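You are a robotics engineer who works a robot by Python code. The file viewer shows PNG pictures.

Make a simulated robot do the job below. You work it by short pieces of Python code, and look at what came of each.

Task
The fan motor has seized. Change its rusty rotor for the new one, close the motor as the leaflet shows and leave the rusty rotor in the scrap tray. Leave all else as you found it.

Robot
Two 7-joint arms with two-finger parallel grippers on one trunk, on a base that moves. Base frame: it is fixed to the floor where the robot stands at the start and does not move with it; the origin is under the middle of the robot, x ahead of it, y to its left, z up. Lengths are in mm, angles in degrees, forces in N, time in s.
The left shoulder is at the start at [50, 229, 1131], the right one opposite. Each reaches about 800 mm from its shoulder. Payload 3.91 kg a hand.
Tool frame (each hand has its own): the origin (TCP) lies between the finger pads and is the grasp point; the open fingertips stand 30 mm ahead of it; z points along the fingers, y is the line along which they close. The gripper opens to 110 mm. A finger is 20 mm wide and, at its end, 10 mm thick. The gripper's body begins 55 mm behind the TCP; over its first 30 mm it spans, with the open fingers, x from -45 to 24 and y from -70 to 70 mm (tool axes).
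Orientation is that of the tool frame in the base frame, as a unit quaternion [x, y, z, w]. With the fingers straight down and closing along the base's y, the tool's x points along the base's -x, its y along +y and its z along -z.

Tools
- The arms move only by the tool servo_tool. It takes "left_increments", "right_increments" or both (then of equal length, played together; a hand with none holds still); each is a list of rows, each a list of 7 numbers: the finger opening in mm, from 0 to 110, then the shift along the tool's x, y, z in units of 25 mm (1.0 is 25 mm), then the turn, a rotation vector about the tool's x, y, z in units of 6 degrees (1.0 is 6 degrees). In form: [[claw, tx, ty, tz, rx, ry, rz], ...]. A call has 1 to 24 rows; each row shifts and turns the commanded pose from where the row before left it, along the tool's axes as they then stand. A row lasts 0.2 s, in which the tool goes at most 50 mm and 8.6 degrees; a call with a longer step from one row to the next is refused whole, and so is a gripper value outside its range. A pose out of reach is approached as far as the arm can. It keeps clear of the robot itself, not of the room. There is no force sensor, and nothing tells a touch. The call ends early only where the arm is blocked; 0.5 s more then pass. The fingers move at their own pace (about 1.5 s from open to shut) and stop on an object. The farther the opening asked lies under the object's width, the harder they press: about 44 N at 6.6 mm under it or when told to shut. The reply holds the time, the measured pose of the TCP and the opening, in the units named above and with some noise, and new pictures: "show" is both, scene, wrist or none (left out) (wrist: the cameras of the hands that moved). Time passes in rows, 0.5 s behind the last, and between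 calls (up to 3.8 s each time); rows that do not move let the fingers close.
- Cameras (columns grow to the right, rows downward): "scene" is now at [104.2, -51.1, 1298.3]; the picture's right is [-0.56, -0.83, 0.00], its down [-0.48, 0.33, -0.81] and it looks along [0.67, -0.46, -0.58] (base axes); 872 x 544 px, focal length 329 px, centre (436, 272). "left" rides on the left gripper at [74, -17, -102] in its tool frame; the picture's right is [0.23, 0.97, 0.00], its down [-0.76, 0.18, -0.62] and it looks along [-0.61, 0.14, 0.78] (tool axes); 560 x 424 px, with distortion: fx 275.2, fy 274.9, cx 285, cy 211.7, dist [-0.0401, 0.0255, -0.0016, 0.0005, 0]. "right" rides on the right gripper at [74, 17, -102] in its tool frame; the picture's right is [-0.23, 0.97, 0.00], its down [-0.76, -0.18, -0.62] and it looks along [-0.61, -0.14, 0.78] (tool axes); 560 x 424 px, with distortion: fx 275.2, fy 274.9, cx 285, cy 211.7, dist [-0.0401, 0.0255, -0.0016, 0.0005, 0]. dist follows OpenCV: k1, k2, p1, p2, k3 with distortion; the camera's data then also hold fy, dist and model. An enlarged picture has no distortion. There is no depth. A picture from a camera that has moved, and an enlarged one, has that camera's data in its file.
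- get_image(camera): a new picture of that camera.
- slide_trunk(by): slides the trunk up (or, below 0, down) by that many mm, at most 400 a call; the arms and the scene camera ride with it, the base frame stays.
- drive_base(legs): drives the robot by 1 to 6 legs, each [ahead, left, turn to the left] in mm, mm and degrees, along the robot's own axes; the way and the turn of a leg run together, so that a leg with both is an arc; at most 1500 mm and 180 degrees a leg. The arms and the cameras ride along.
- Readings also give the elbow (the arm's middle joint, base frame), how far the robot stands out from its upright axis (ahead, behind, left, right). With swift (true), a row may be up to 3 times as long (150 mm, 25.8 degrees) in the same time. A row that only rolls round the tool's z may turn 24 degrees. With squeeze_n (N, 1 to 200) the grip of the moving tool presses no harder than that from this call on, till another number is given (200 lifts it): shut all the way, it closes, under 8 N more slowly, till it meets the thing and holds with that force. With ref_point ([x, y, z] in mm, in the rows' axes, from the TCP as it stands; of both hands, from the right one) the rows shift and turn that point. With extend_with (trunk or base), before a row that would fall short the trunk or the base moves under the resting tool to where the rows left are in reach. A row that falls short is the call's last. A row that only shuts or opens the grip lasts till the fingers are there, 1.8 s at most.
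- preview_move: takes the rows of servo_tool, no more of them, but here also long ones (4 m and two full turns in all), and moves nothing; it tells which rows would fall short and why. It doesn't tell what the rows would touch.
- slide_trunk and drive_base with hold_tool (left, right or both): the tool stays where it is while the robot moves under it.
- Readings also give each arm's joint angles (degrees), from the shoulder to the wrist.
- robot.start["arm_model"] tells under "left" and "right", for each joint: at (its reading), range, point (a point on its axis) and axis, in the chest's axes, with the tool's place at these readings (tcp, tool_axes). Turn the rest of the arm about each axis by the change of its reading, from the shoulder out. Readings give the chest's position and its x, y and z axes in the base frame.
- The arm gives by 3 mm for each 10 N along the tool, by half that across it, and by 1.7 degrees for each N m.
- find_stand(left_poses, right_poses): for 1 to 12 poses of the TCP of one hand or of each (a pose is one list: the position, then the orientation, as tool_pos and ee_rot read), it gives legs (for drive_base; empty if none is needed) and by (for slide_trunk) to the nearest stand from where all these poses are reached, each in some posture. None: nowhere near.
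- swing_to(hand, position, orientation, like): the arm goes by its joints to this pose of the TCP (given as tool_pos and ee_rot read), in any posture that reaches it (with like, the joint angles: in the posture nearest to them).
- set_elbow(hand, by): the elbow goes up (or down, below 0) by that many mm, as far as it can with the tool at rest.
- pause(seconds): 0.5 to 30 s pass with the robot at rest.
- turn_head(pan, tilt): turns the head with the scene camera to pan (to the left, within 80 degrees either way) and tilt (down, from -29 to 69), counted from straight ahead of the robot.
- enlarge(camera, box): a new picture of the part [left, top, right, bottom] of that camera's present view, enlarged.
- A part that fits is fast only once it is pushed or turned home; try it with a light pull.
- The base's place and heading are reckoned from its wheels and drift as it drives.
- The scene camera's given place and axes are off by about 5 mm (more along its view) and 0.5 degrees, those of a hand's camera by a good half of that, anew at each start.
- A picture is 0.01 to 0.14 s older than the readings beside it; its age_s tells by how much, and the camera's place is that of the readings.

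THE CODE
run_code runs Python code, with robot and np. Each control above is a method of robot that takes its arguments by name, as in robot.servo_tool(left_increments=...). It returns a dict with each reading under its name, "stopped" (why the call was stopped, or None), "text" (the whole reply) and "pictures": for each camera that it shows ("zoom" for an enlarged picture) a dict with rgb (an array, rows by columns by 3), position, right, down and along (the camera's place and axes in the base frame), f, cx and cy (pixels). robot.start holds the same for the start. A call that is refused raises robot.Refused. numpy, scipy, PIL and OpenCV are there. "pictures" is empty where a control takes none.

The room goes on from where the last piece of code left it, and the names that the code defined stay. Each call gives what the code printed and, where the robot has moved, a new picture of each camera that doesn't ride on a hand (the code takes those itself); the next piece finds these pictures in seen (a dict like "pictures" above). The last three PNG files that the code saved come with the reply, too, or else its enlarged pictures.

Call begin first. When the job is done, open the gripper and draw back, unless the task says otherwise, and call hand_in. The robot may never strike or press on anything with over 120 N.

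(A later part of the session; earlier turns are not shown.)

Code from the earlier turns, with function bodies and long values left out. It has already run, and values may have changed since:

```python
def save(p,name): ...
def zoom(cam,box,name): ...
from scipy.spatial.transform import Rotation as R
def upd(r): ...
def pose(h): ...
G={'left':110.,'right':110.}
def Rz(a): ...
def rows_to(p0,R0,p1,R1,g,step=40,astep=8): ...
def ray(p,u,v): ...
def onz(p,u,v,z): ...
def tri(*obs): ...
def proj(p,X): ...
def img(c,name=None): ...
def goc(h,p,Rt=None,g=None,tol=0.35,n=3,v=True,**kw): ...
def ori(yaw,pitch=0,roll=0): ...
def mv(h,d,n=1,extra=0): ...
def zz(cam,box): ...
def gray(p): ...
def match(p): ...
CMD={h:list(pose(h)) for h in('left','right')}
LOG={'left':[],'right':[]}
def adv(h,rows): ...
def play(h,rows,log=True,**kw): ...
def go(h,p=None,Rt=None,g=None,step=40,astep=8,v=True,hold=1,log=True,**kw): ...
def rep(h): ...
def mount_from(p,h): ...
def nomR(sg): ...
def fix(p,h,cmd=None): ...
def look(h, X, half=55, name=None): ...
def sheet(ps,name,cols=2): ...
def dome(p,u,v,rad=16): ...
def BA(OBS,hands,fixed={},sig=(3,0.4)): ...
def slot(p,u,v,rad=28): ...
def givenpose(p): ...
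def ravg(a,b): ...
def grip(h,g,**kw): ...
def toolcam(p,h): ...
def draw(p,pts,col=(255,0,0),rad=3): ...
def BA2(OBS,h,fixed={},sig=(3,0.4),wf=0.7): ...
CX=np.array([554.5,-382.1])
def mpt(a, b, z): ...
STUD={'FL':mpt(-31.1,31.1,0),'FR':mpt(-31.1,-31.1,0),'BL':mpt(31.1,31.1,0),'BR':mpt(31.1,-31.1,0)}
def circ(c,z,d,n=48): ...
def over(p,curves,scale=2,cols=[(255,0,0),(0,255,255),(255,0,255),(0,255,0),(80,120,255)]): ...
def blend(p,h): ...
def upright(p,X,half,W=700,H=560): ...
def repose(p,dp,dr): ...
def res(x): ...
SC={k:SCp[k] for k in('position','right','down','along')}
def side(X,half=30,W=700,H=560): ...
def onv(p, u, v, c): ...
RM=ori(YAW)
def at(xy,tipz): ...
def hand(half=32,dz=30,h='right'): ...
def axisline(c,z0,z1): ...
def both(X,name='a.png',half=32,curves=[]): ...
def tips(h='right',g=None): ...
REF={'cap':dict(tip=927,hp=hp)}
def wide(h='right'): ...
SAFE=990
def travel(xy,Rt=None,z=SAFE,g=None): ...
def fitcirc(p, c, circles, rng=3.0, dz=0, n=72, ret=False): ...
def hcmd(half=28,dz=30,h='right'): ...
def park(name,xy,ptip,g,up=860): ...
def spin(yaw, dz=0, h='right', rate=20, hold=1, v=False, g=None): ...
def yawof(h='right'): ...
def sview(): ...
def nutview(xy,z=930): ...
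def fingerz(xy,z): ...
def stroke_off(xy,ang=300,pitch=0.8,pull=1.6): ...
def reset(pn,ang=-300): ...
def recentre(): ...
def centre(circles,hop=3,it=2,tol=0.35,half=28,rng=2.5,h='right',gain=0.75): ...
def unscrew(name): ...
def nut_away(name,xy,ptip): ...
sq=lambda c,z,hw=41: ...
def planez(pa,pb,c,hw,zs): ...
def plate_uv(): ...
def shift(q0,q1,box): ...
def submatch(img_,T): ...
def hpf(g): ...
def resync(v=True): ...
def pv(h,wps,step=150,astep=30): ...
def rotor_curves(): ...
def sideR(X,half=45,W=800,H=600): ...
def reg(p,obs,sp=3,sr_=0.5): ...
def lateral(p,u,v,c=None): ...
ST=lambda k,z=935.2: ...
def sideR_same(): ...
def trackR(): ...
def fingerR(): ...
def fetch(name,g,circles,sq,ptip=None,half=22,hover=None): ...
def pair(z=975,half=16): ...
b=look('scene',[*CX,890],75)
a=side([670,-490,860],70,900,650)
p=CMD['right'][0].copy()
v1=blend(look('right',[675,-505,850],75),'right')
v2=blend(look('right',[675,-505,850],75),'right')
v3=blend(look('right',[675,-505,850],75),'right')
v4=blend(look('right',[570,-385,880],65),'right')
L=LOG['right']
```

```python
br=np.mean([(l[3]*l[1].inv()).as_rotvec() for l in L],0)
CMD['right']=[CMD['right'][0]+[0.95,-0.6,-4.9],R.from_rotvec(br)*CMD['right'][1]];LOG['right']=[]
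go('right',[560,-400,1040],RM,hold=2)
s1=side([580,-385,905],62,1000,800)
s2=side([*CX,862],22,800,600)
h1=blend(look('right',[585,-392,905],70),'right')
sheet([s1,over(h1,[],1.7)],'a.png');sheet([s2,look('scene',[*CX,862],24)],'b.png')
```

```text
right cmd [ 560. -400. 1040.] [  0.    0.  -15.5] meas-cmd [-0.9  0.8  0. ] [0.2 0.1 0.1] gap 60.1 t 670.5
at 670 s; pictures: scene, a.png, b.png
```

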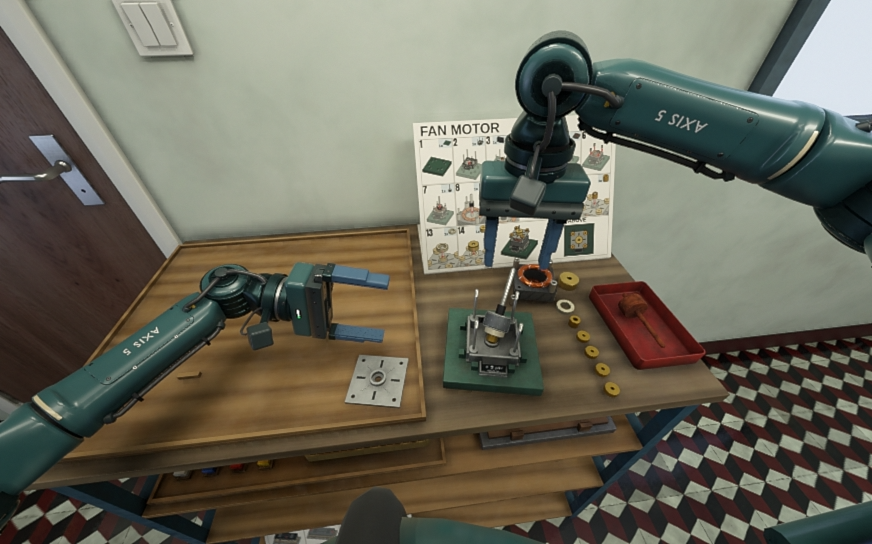

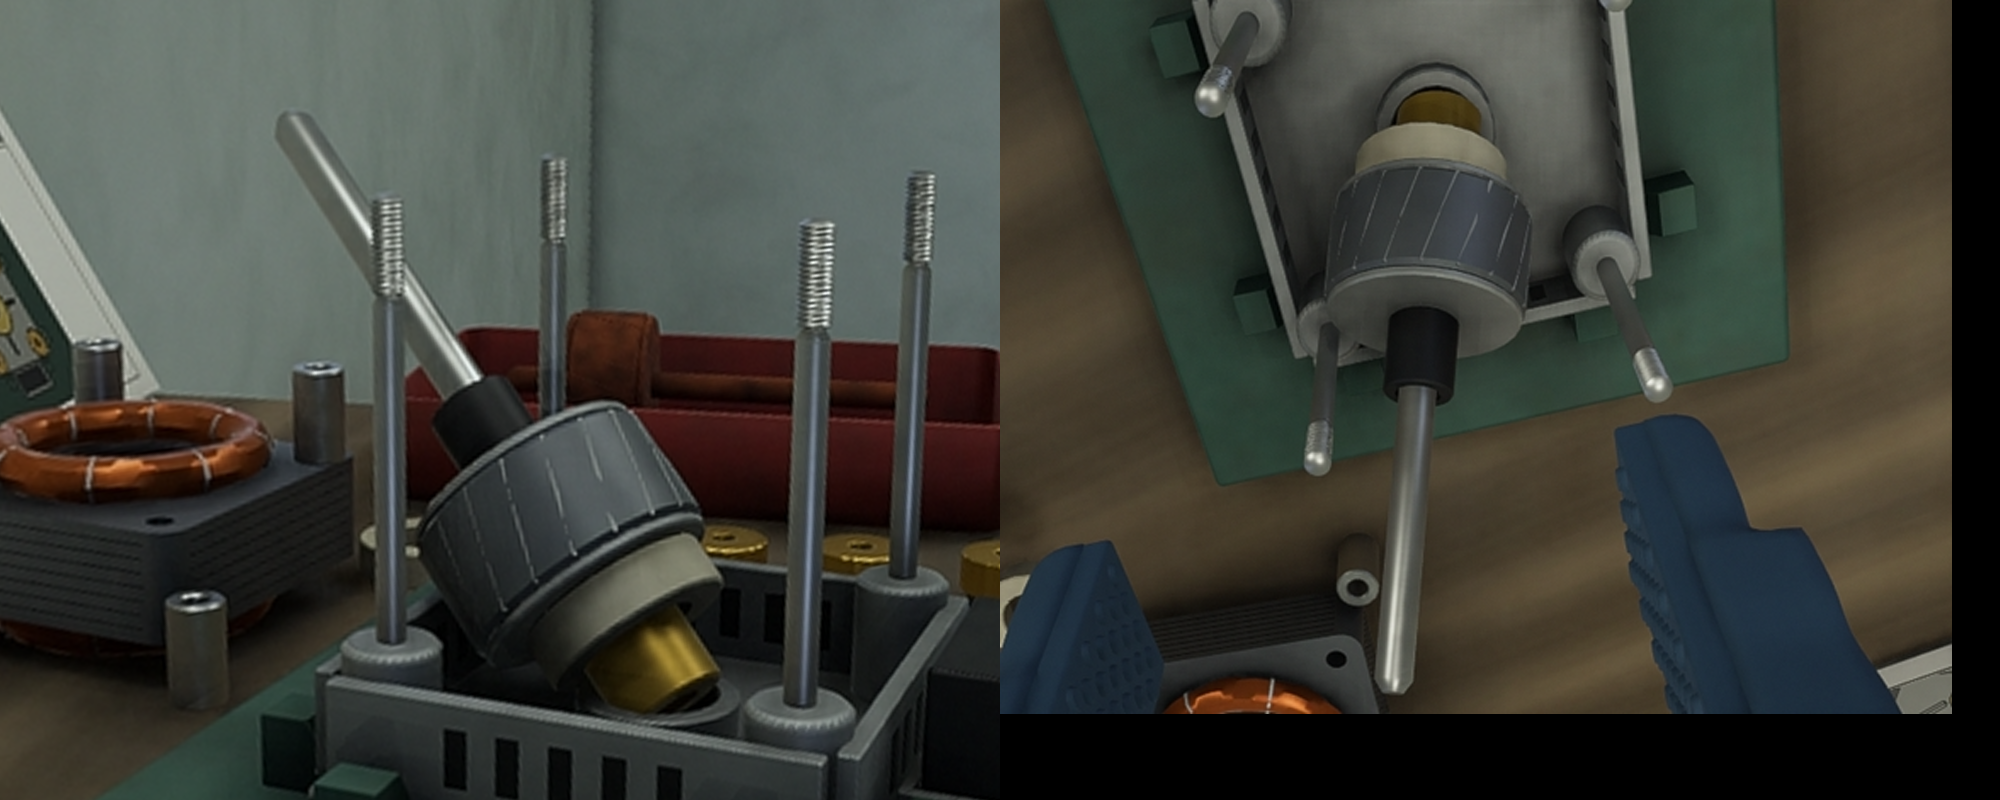

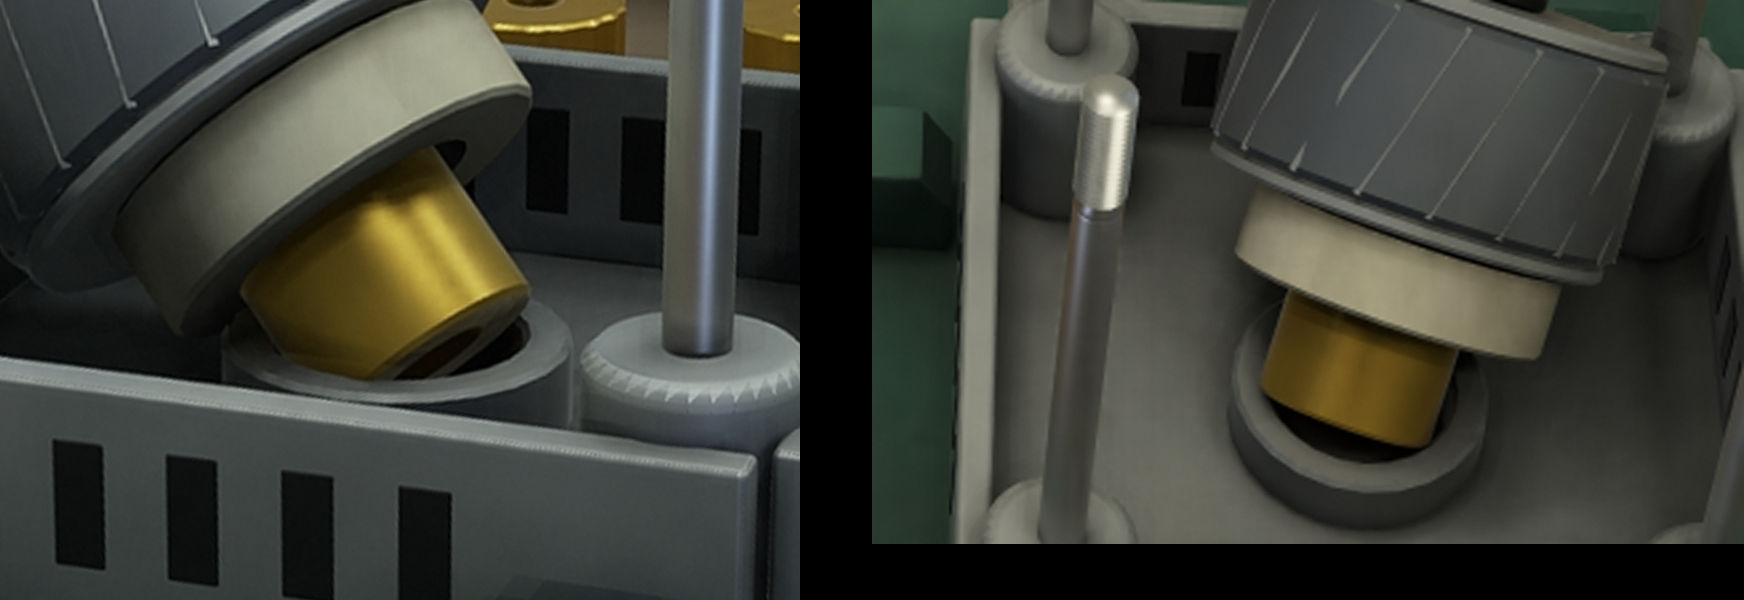

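```python
s1r=reg(s1,[(ST('BL',935.8),(386,196)),(ST('BR',935.8),(554,156)),(ST('FL',935.8),(816,219)),(ST('FR',935.8),(921,171))],sp=5,sr_=0.1)
dp=s1r['position']-s1['position'];SC['position']=SC['position']+dp
h1r=reg(h1,[(ST('FR',934.3),(213/1.7,97/1.7)),(ST('BR',934.3),(318/1.7,458/1.7)),(ST('BL',934.3),(658/1.7,386/1.7))],sp=2,sr_=0.2)
def plane(p,a,b):
    o,d1=ray(p,*a);_,d2=ray(p,*b);n=np.cross(d1,d2);n/=np.linalg.norm(n);return n,n@o
n1,c1=plane(s1r,(288,117),(463,382));n2,c2=plane(h1r,(394/1.7,690/1.7),(418/1.7,390/1.7))
ax=np.cross(n1,n2);ax/=np.linalg.norm(ax);ax*=np.sign(ax[2])
def axpt(z): return np.linalg.solve(np.array([n1,n2,[0,0,1]]),[c1,c2,z])
print('axis',ax,'tilt',np.degrees(np.arccos(ax[2])),'dir',np.degrees(np.arctan2(ax[1],ax[0])))
tipX=tri((s1r,288,117),(h1r,394/1.7,690/1.7));print(tipX,axpt(tipX[0][2]))
for z in(850,853,856,859): print(axpt(z),axpt(z)[:2]-CX)
print('lower tip',tipX[0]-122*ax)
s2=side([*CX,862],22,800,600)
bb=tipX[0]-124*ax
e1=np.cross(ax,[0,0,1]);e1/=np.linalg.norm(e1);e2=np.cross(ax,e1);t=np.linspace(0,2*np.pi,48)
sheet([over(s2,[circ(CX,856,26),np.array([bb+9*(np.cos(a)*e1+np.sin(a)*e2) for a in t])],1.5)],'a.png',1)
```

```text
reg [-1.01  1.41 -3.15  0.04 -0.01  0.16] rms 0.84
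 reg [ 0.    0.07  0.18 -0.04  0.02  0.15] rms 0.43
axis [ 0.58669101 -0.41600455  0.69479053] tilt 45.98947268097267 dir -35.339280932587165
(array([ 624.7, -431.1,  941.1]), [0.24, 0.24]) [ 624.44316883 -430.83134654  941.1       ]
[ 547.51703264 -376.28538928  850.        ] [-6.98296736  5.81461072]
[ 550.05027533 -378.08163375  853.        ] [-4.44972467  4.01836625]
[ 552.58351801 -379.87787823  856.        ] [-1.91648199  2.22212177]
[ 555.1167607  -381.67412271  859.        ] [0.6167607  0.42587729]
lower tip [ 553.12369713 -380.347445    856.33555563]
at 670 s; pictures: a.png
```

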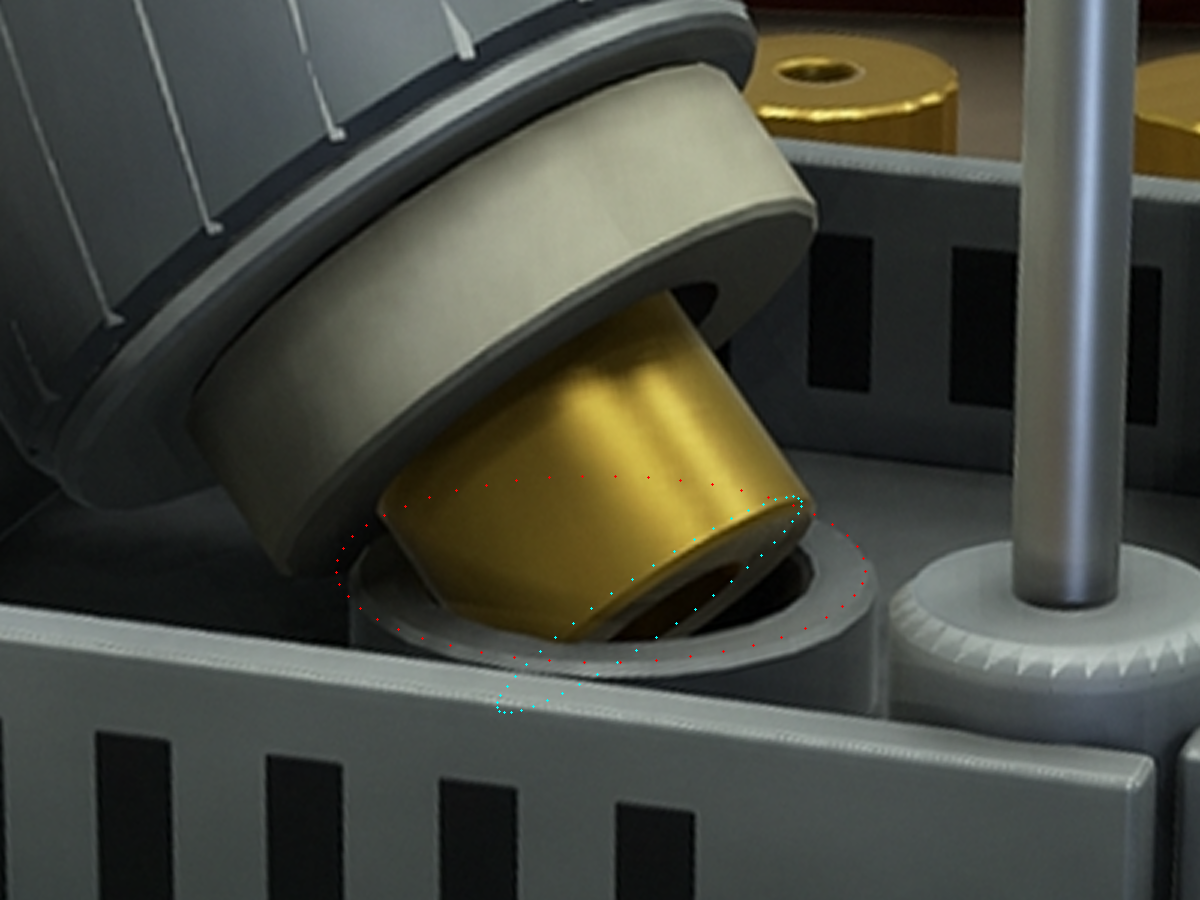

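```python
LY=np.degrees(np.arctan2(ax[1],ax[0]));TH0=np.degrees(np.arccos(ax[2]));low0=tipX[0]-122*ax;low1=np.array([*CX,858.5]);Lg=109;zc=19
def arcpose(th):
    f=1-th/TH0;low=low0+(low1-low0)*f
    a=Rz(LY).apply([np.sin(np.radians(th)),0,np.cos(np.radians(th))]);Rr=ori(LY,th-23)
    return low+Lg*a-zc*Rr.apply([0,0,1]),Rr
def fingerpts(g):
    P_=[[x,s*(g/2+y),z] for s in(-1,1) for x in np.linspace(-10,10,5) for y in(0,5,11) for z in np.linspace(5,30,6)]
    P_+=[[x,s*(g/2+y),z] for s in(-1,1) for x in np.linspace(-12,12,5) for y in(0,9,18) for z in np.linspace(-40,5,8)]
    return np.array(P_)
for th in np.linspace(TH0,0,9):
    p,Rr=arcpose(th);F=p+Rr.apply(fingerpts(8))
    d=min(np.min(np.hypot(np.hypot(F[:,0]-s[0],F[:,1]-s[1]),np.maximum(F[:,2]-936,0)))-2.5 for s in STUD.values());print(round(th),np.round(p),round(d,1))
p,Rr=arcpose(TH0)
pv('right',[(p-40*Rr.apply([0,0,1]),Rr),(p,Rr),arcpose(23),arcpose(0)],step=60,astep=15)
go('right',p-Rr.apply([0,0,60]),Rr,g=22,step=20,hold=0,v=False)
go('right',p-Rr.apply([0,0,30]),Rr,step=10,hold=2)
hp=hcmd(35,50)
sh_=np.array([low0+s*ax for s in np.linspace(60,122,30)])
sheet([over(hp,[sh_,tips()],1.4),side(tipX[0],45,700,588)],'a.png')
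```

```text
46 [ 623. -430.  950.] 20.9
40 [ 615. -425.  958.] 14.0
34 [ 607. -419.  965.] 7.0
29 [ 598. -412.  972.] 5.4
23 [ 589. -406.  977.] 9.1
17 [ 579. -399.  981.] 13.5
11 [ 569. -392.  983.] 18.9
6 [ 559. -385.  985.] 26.1
0 [ 548. -378.  985.] 30.8
3 4 6 8 every row is in reach
right cmd [ 632.7 -436.8  977.2] [  0.   23.  -35.3] meas-cmd [-0.1 -1.5  1. ] [ 0.1 -0.3 -0.1] gap 24.3 t 673.2
at 673 s; pictures: scene, a.png
```

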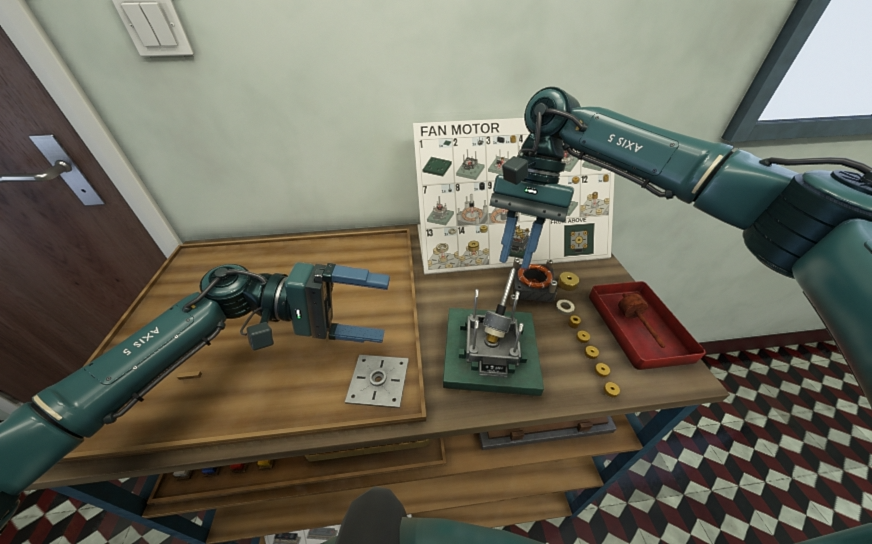

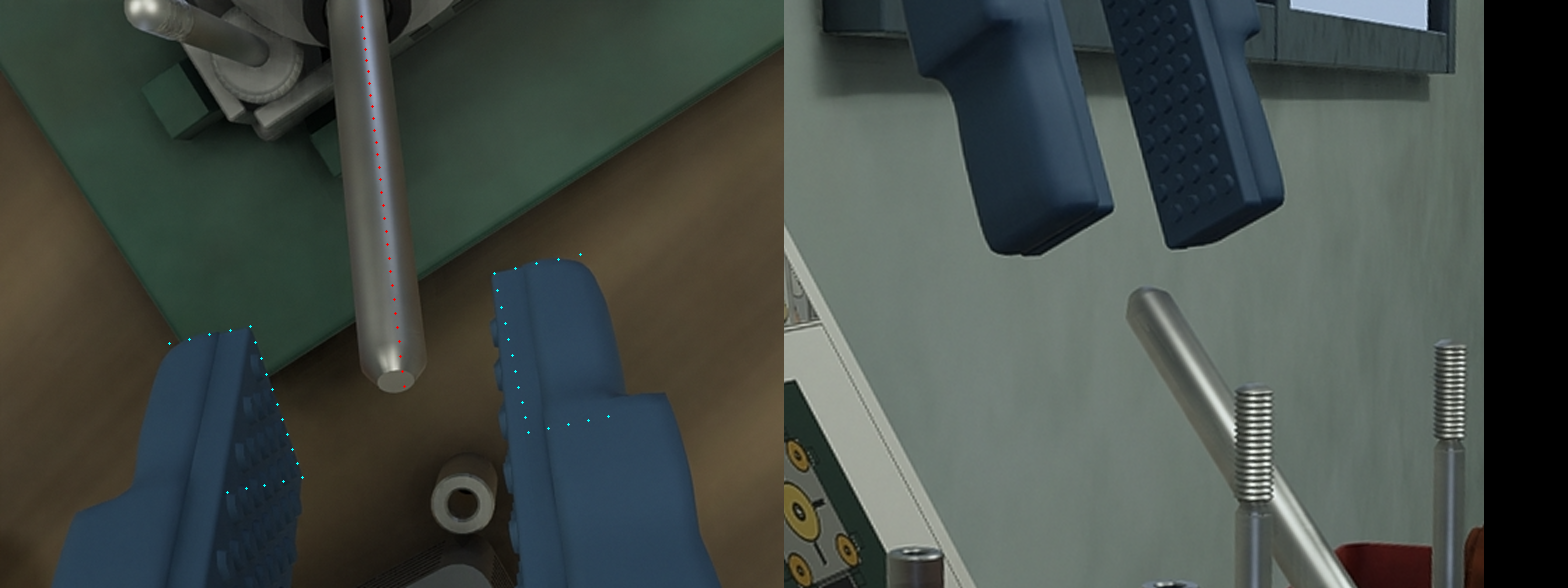

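```python
off=Rr.apply([0,-0.8,0])
go('right',p+off,Rr,step=6,hold=2)
hp=hcmd(30,30)
grip('right',0,squeeze_n=30);rep('right')
def arc(th0,th1,st=2.5):
    n=int(np.ceil(abs(th1-th0)/st));rows=[];p0,R0=CMD['right']
    for th in np.linspace(th0,th1,n+1)[1:]:
        p1,R1=arcpose(th);p1=p1+off;rows+=rows_to(p0,R0,p1,R1,G['right']);p0,R0=p1,R1
    play('right',rows+[[float(G['right']),0,0,0,0,0,0]]*2);rep('right')
arc(TH0,28)
sheet([side([565,-385,905],62,800,600),side([*CX,862],22,800,600),over(hp,[sh_],1)],'a.png',2)
```

```text
right cmd [ 622.7 -430.6  949.6] [  0.   23.  -35.3] meas-cmd [ 0.4 -0.3  0.6] [ 0.  -0.1  0. ] gap 24.1 t 674.8
right cmd [ 622.7 -430.6  949.6] [  0.   23.  -35.3] meas-cmd [ 0.2 -0.4  0.5] [ 0.  -0.1  0. ] gap 6.9 t 676.4
right cmd [ 596.3 -412.2  972.4] [ -0.    5.  -35.3] meas-cmd [1.  0.9 0.3] [ 0.1 -0.1  0.1] gap 6.9 t 678.7
at 679 s; pictures: scene, a.png
```

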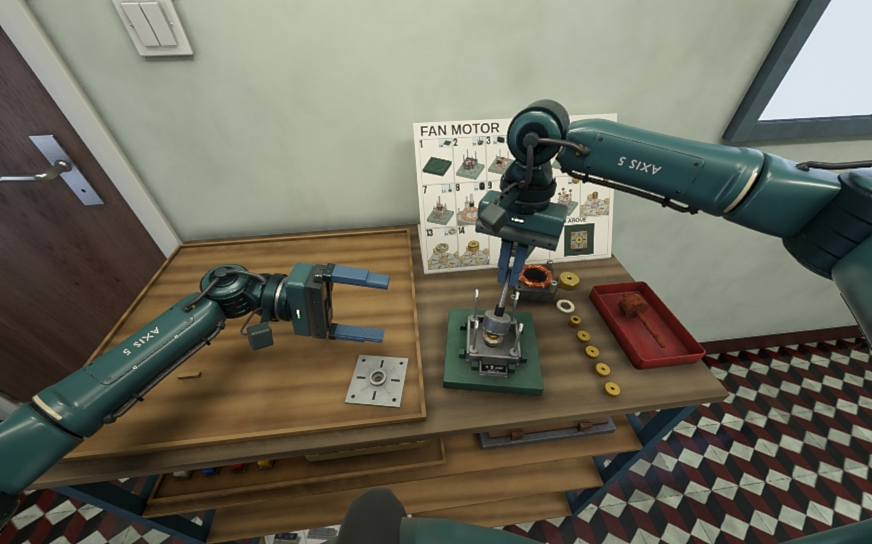

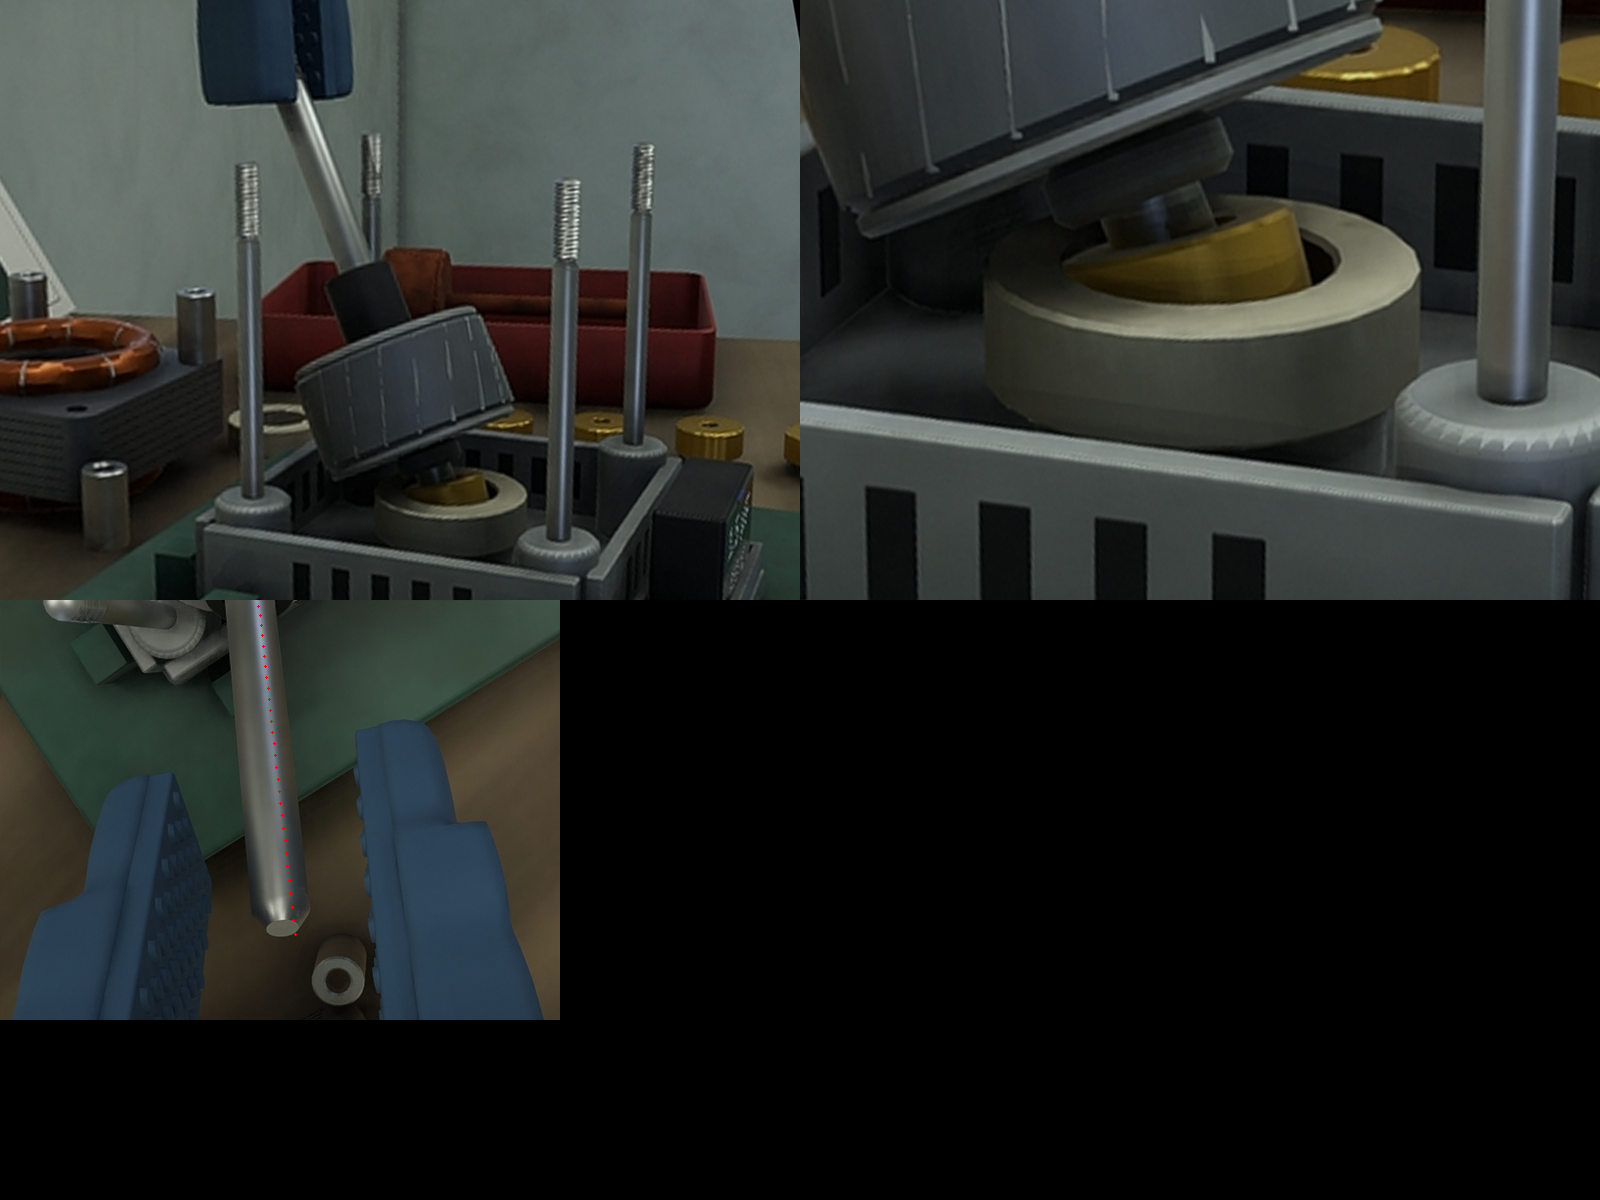

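```python
arc(28,0)
sheet([side([*CX,905],62,800,600),side([*CX,864],22,800,600),look('scene',[*CX,900],62),look('scene',[*CX,866],24)],'a.png',2)
```

```text
right cmd [ 548.  -378.5  985. ] [  0.  -23.  -35.3] meas-cmd [-0.5  0.9  0.3] [ 0.  -0.2  0.3] gap 6.9 t 681.8
at 682 s; pictures: scene, a.png
```

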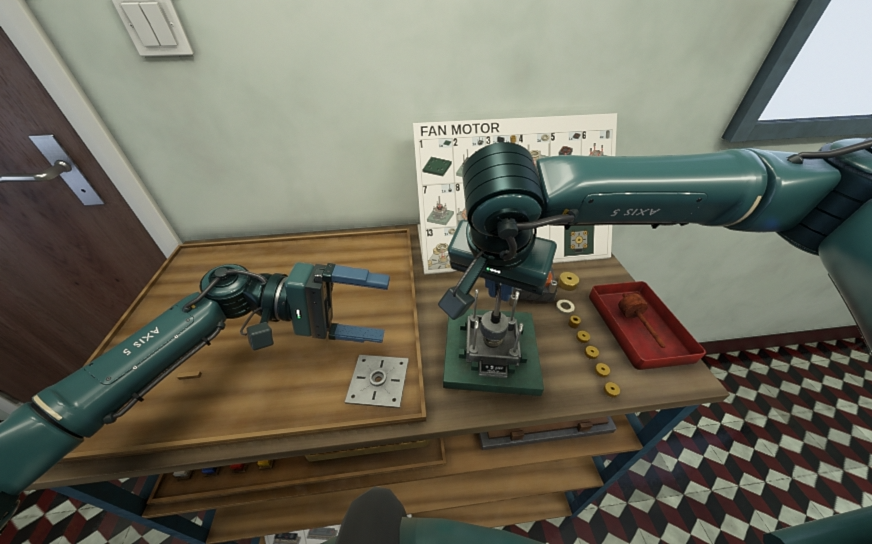

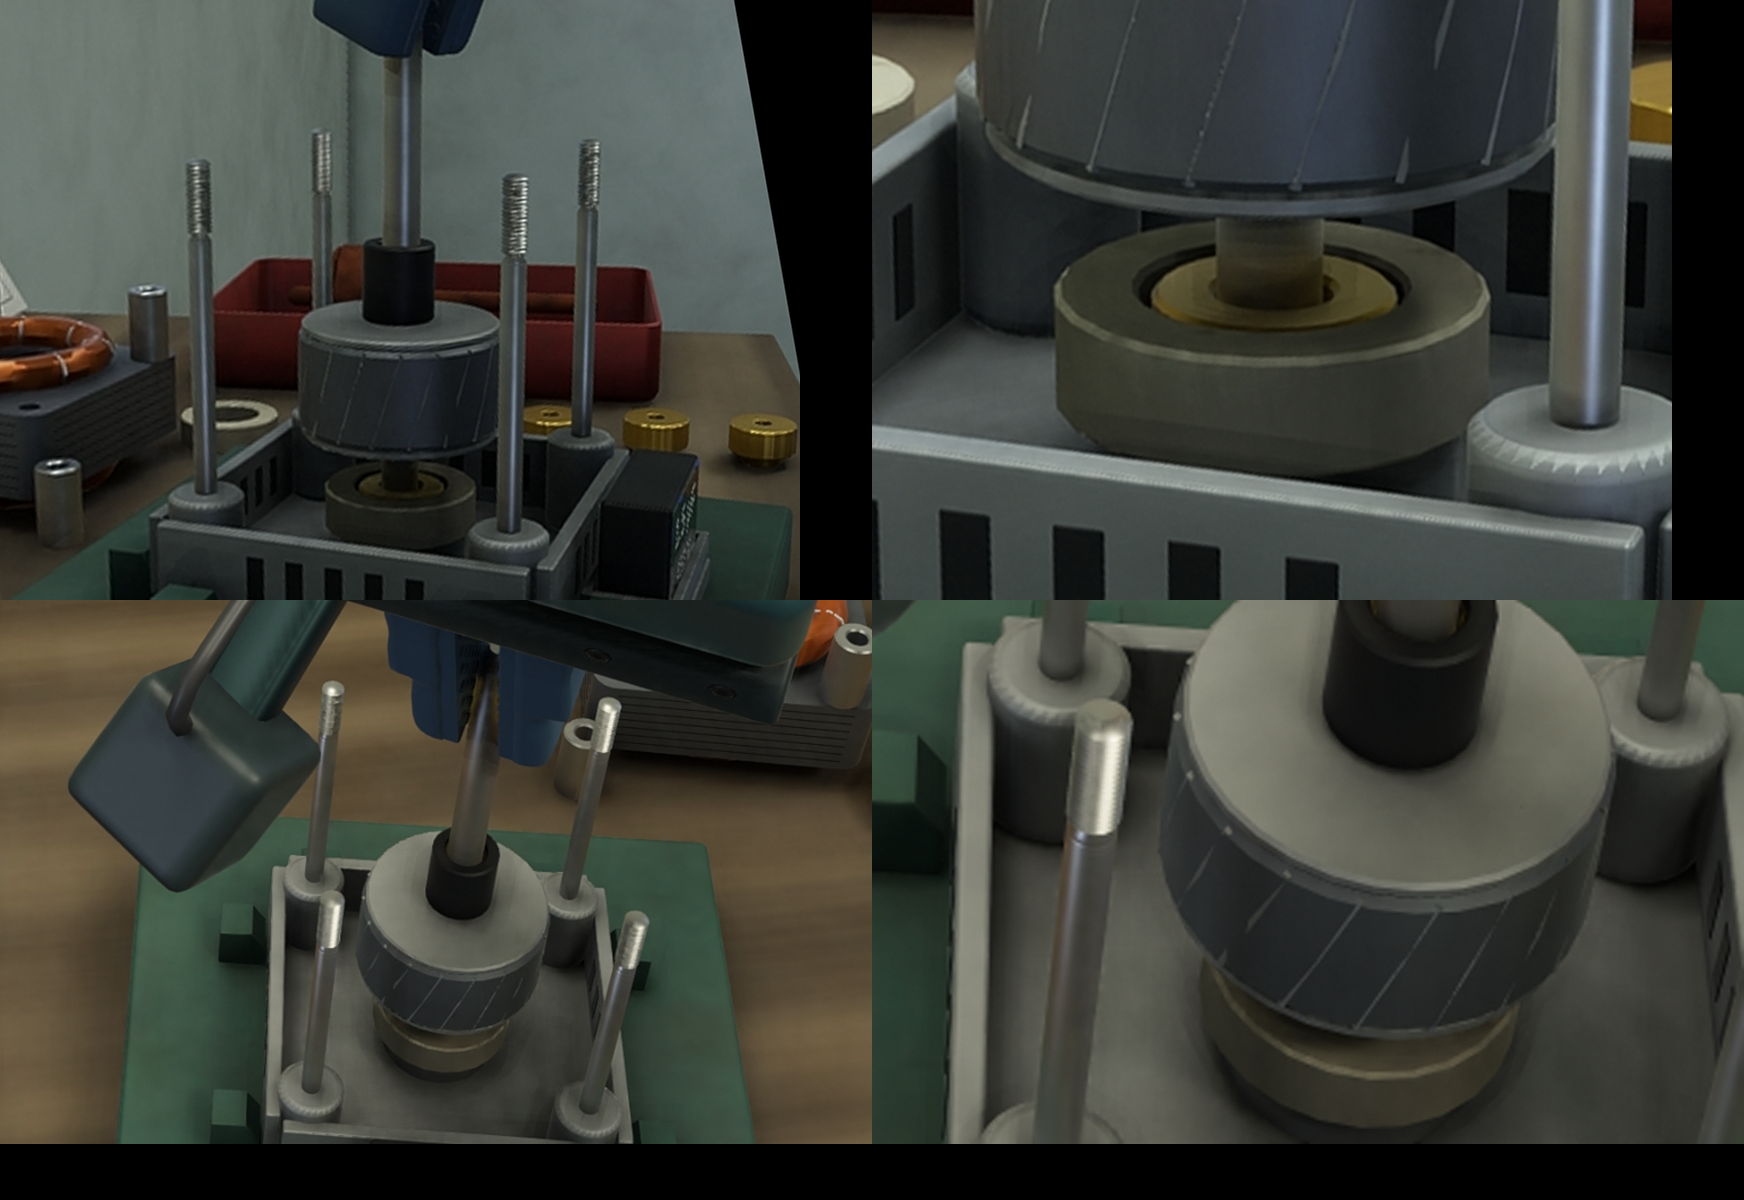

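```python
p=CMD['right'][0].copy()
go('right',p+[0,0,-8.5],step=2.2,hold=2)
grip('right',22)
a=side([*CX,915],62,800,600)
go('right',p+[0,0,45],step=8,hold=1,v=False)
b=side([*CX,915],62,800,600)
sheet([a,b],'a.png')
scA=dict(position=np.array([116.7,-7.8,1290.7]),right=np.array([-0.0898,-0.996,0]),down=np.array([-0.6405,0.0578,-0.7658]),along=np.array([0.7627,-0.0688,-0.6431]),f=328.8,cx=436.,cy=272.)
scB=img('scene')
print('leaflet TL',tri((scA,537,112),(scB,414,122)),'TR',tri((scA,716,111),(scB,617,114)),'BL',tri((scA,533,244),(scB,424,274)),'BR',tri((scA,702,240),(scB,611,257)))
k=1/1.5
def t3(a,b,c): return tri((v1,a[0]*k,a[1]*k),(v2,(b[0]-840)*k,b[1]*k),(v3,c[0]*k,(c[1]-630)*k))
print('sp table',t3((569,108),(1427,101),(561,754)))
print('sp FR',t3((261,267),(1130,258),(257,919)))
print('sp BL',t3((600,477),(1444,471),(596,1111)))
print('sp BR',t3((337,537),(1172,532),(333,1166)))
print('hole FL',t3((540,201),(1398,194),(534,846)))
print('cap',tri((v1,185*k,484*k),(v2,(1000-840)*k,484*k)))
```

```text
right cmd [ 548.  -378.5  976.5] [  0.  -23.  -35.3] meas-cmd [1.  0.2 2.7] [ 0.  -0.2  0.3] gap 6.9 t 683.0
leaflet TL (array([ 914.5, -315. , 1084.1]), [0.44, 0.44]) TR (array([ 879.4, -728.5, 1086.7]), [0.52, 0.52]) BL (array([ 755.7, -304.5,  824.2]), [0.42, 0.42]) BR (array([ 733. , -726.4,  826.7]), [1.75, 1.75])
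sp table (array([ 651.5, -457.6,  844.3]), [0.86, 0.4, 0.58])
sp FR (array([ 641.5, -525.8,  877.3]), [0.9, 0.48, 0.69])
sp BL (array([ 717. , -483. ,  879.2]), [0.9, 0.55, 0.57])
sp BR (array([ 701.9, -546.4,  876.6]), [0.94, 0.6, 0.7])
hole FL (array([ 662.6, -470.5,  856.3]), [0.71, 0.45, 0.45])
cap (array([ 685.4, -591.3,  832.5]), [0.2, 0.2])
at 685 s; pictures: scene, a.png
```

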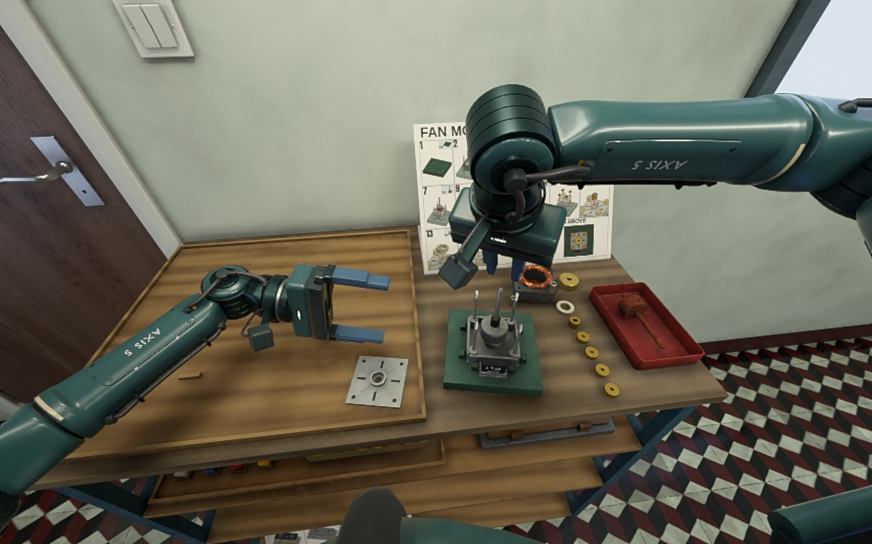

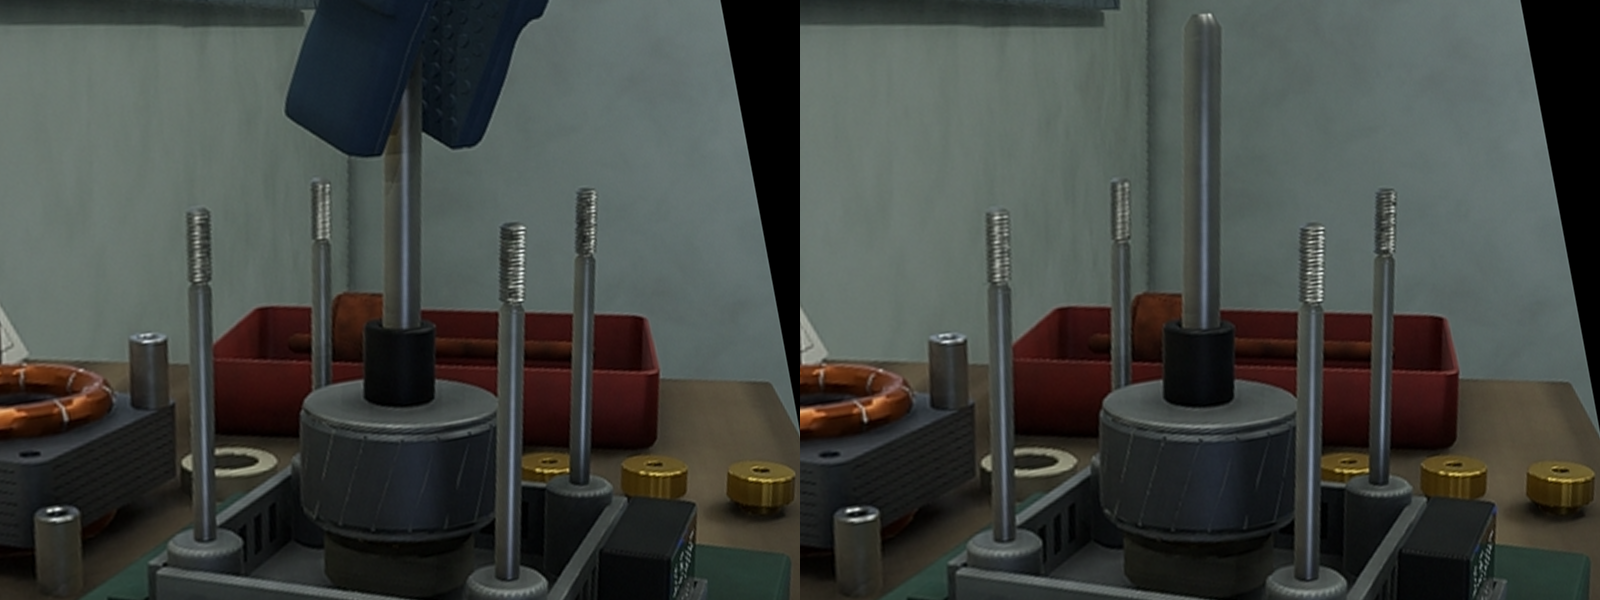

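```python
REF['bare_side']=side([*CX,905],62,800,600)
go('right',at(CX,992),RM,g=26,step=20,hold=0,v=False)
go('right',at(CX,935),RM,step=15,hold=0,v=False)
go('right',at(CX,913),RM,step=6,hold=2)
SLV=[(910.4,14.8),(910.4,9.6)]
c,hp=centre(SLV,half=22,it=2,tol=0.4)
go('right',at(CMD['right'][0],902),RM,step=4,hold=2)
c,hp=centre(SLV,half=22,it=1,tol=0.5)
grip('right',0,squeeze_n=12);rep('right')
pxy=CMD['right'][0][:2].copy()
go('right',at(pxy,918),step=3,hold=1)
sheet([side([*CX,905],40,760,560),over(hp,[circ(c,*k) for k in SLV],1.25)],'a.png')
```

```text
right cmd [ 554.5 -382.1  943. ] [  0.    0.  -15.5] meas-cmd [ 0.9  2.7 -0.7] [ 0.2 -0.   0.2] gap 26.2 t 689.2
  off [-0.46 -1.78] sc 6.3;  off [-0.1  -0.04] sc 6.4;
right cmd [ 554.2 -383.4  932. ] [  0.    0.  -15.5] meas-cmd [1.  0.7 0.2] [ 0.2 -0.   0.3] gap 26.2 t 691.6
  off [-0.88  0.08] sc 6.7;  off [ 0.56 -0.16] sc 6.5;
right cmd [ 553.5 -383.4  932. ] [  0.    0.  -15.5] meas-cmd [ 1.3  0.2 -1.1] [ 0.2 -0.   0.2] gap 14.0 t 694.2
right cmd [ 553.5 -383.4  948. ] [  0.    0.  -15.5] meas-cmd [1.  0.5 0.1] [ 0.2 -0.   0.2] gap 14.0 t 695.7
at 696 s; pictures: scene, a.png
```

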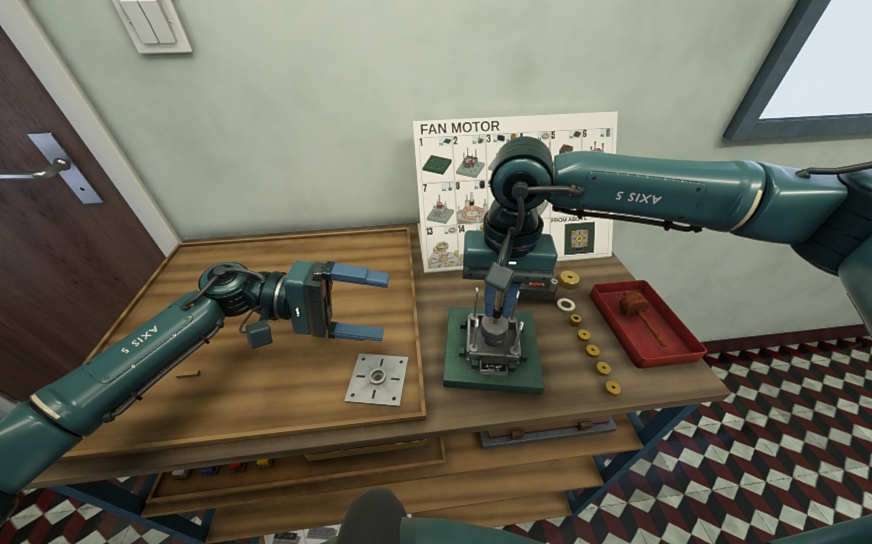

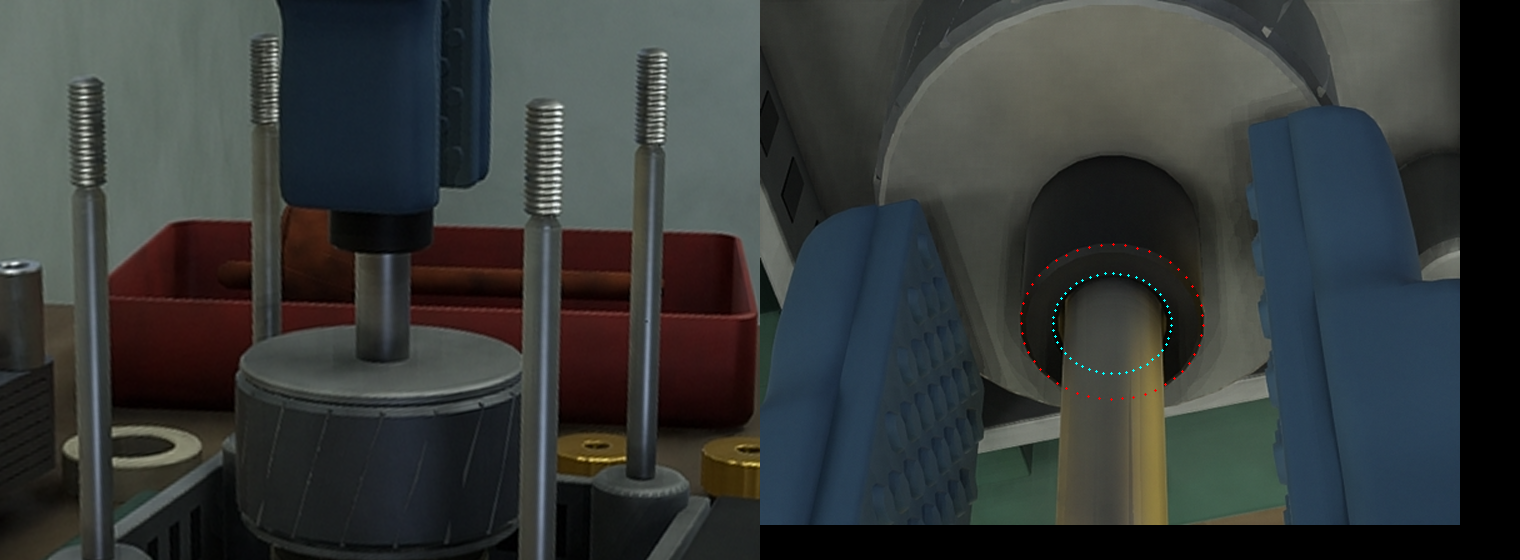

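```python
go('right',at(pxy,SAFE+3),step=4,hold=2,v=False)
a=side([*CX,925],75,760,560);save(a,'b.png')
x,y,s=submatch(hpf(gray(side([*CX,905],62,800,600))),hpf(gray(REF['bare_side']))[330:480,290:500]);print(x,y,s)
assert abs(x-290)<12 and abs(y-330)<50
park('sleeve',tuple(mpt(-70,-118,0)[:2]),828.6,24)
```

```text
291.1112475693226 329.5219498872757 0.831188440322876
right cmd [ 455.5 -477.1  858.6] [  0.    0.  -15.5] meas-cmd [ 1.3  0.5 -1.5] [ 0.2 -0.   0.2] gap 14.0 t 704.2
at 706 s; pictures: scene, b.png, a.png
```

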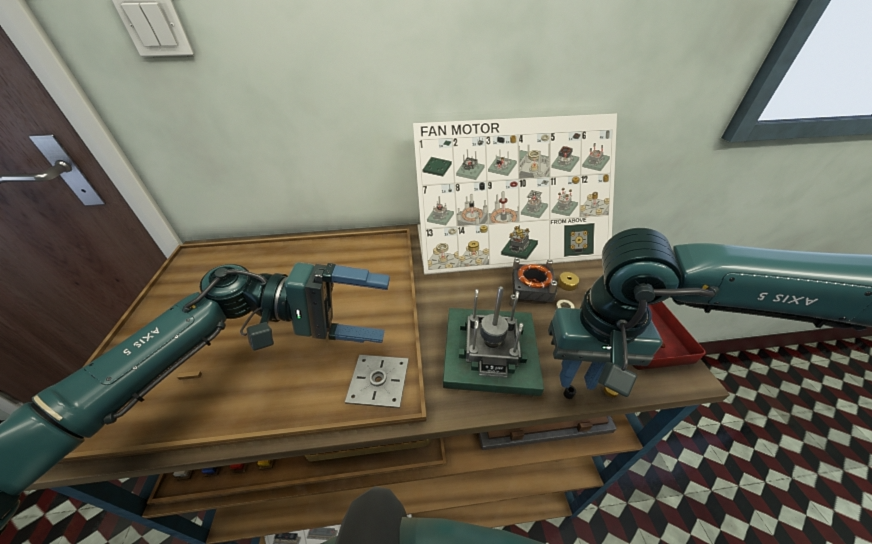

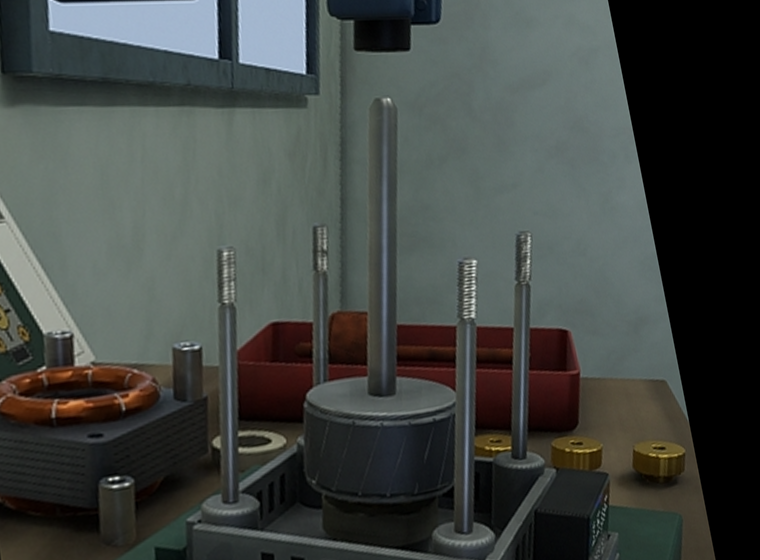

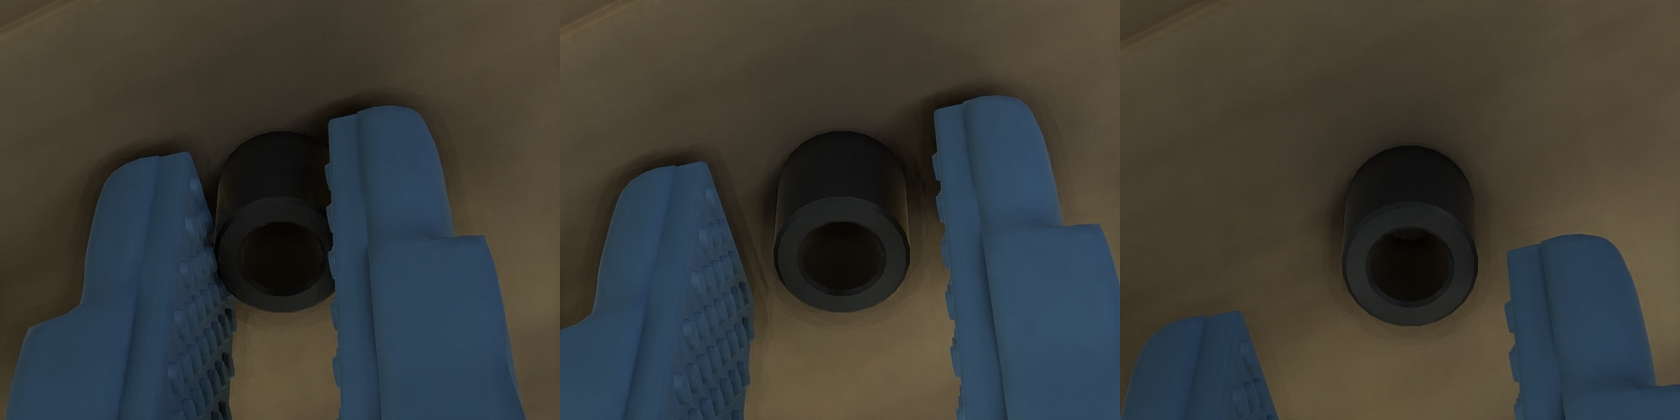

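```python
SP=lambda z:[(z,11.4),(z,6.6)]
def take(xy,top,tip,circles,g,sq,Rt=None,lift=15,half=20):
    Rt=RM if Rt is None else Rt
    travel(xy,Rt,g=g)
    go('right',at(xy,top+25),Rt,step=30,hold=0,v=False)
    go('right',at(xy,top+3),Rt,step=8,hold=2,v=False)
    centre(circles,half=half+4,it=1,tol=0.6,rng=4.5)
    go('right',at(CMD['right'][0],tip),Rt,step=4,hold=2,v=False)
    c,hp=centre(circles,half=half,it=2,tol=0.5)
    grip('right',0,squeeze_n=sq);rep('right')
    go('right',at(CMD['right'][0],tip+lift),step=4,hold=1,v=False)
    return [over(hp,[circ(c,*k) for k in circles],1),hcmd(half+10)]
ims=take((641.5,-525.8),878,868,SP(878.3),22,10)
sheet(ims+[look('scene',[675,-510,870],60)['rgb'][60:480,150:710]],'a.png',3)
```

```text
off [-2.04 -0.36] sc 9.6;  off [-1.38  0.06] sc 9.9;
  off [-0.76  0.44] sc 9.9;  off [-0.88 -0.52] sc 10.1;  off [-0.34  0.5 ] sc 10.0;
right cmd [ 638.7 -526.1  898. ] [  0.    0.  -15.5] meas-cmd [ 1.1 -0.5 -0.2] [ 0.3 -0.2  0.1] gap 11.5 t 717.6
at 719 s; pictures: scene, a.png
```

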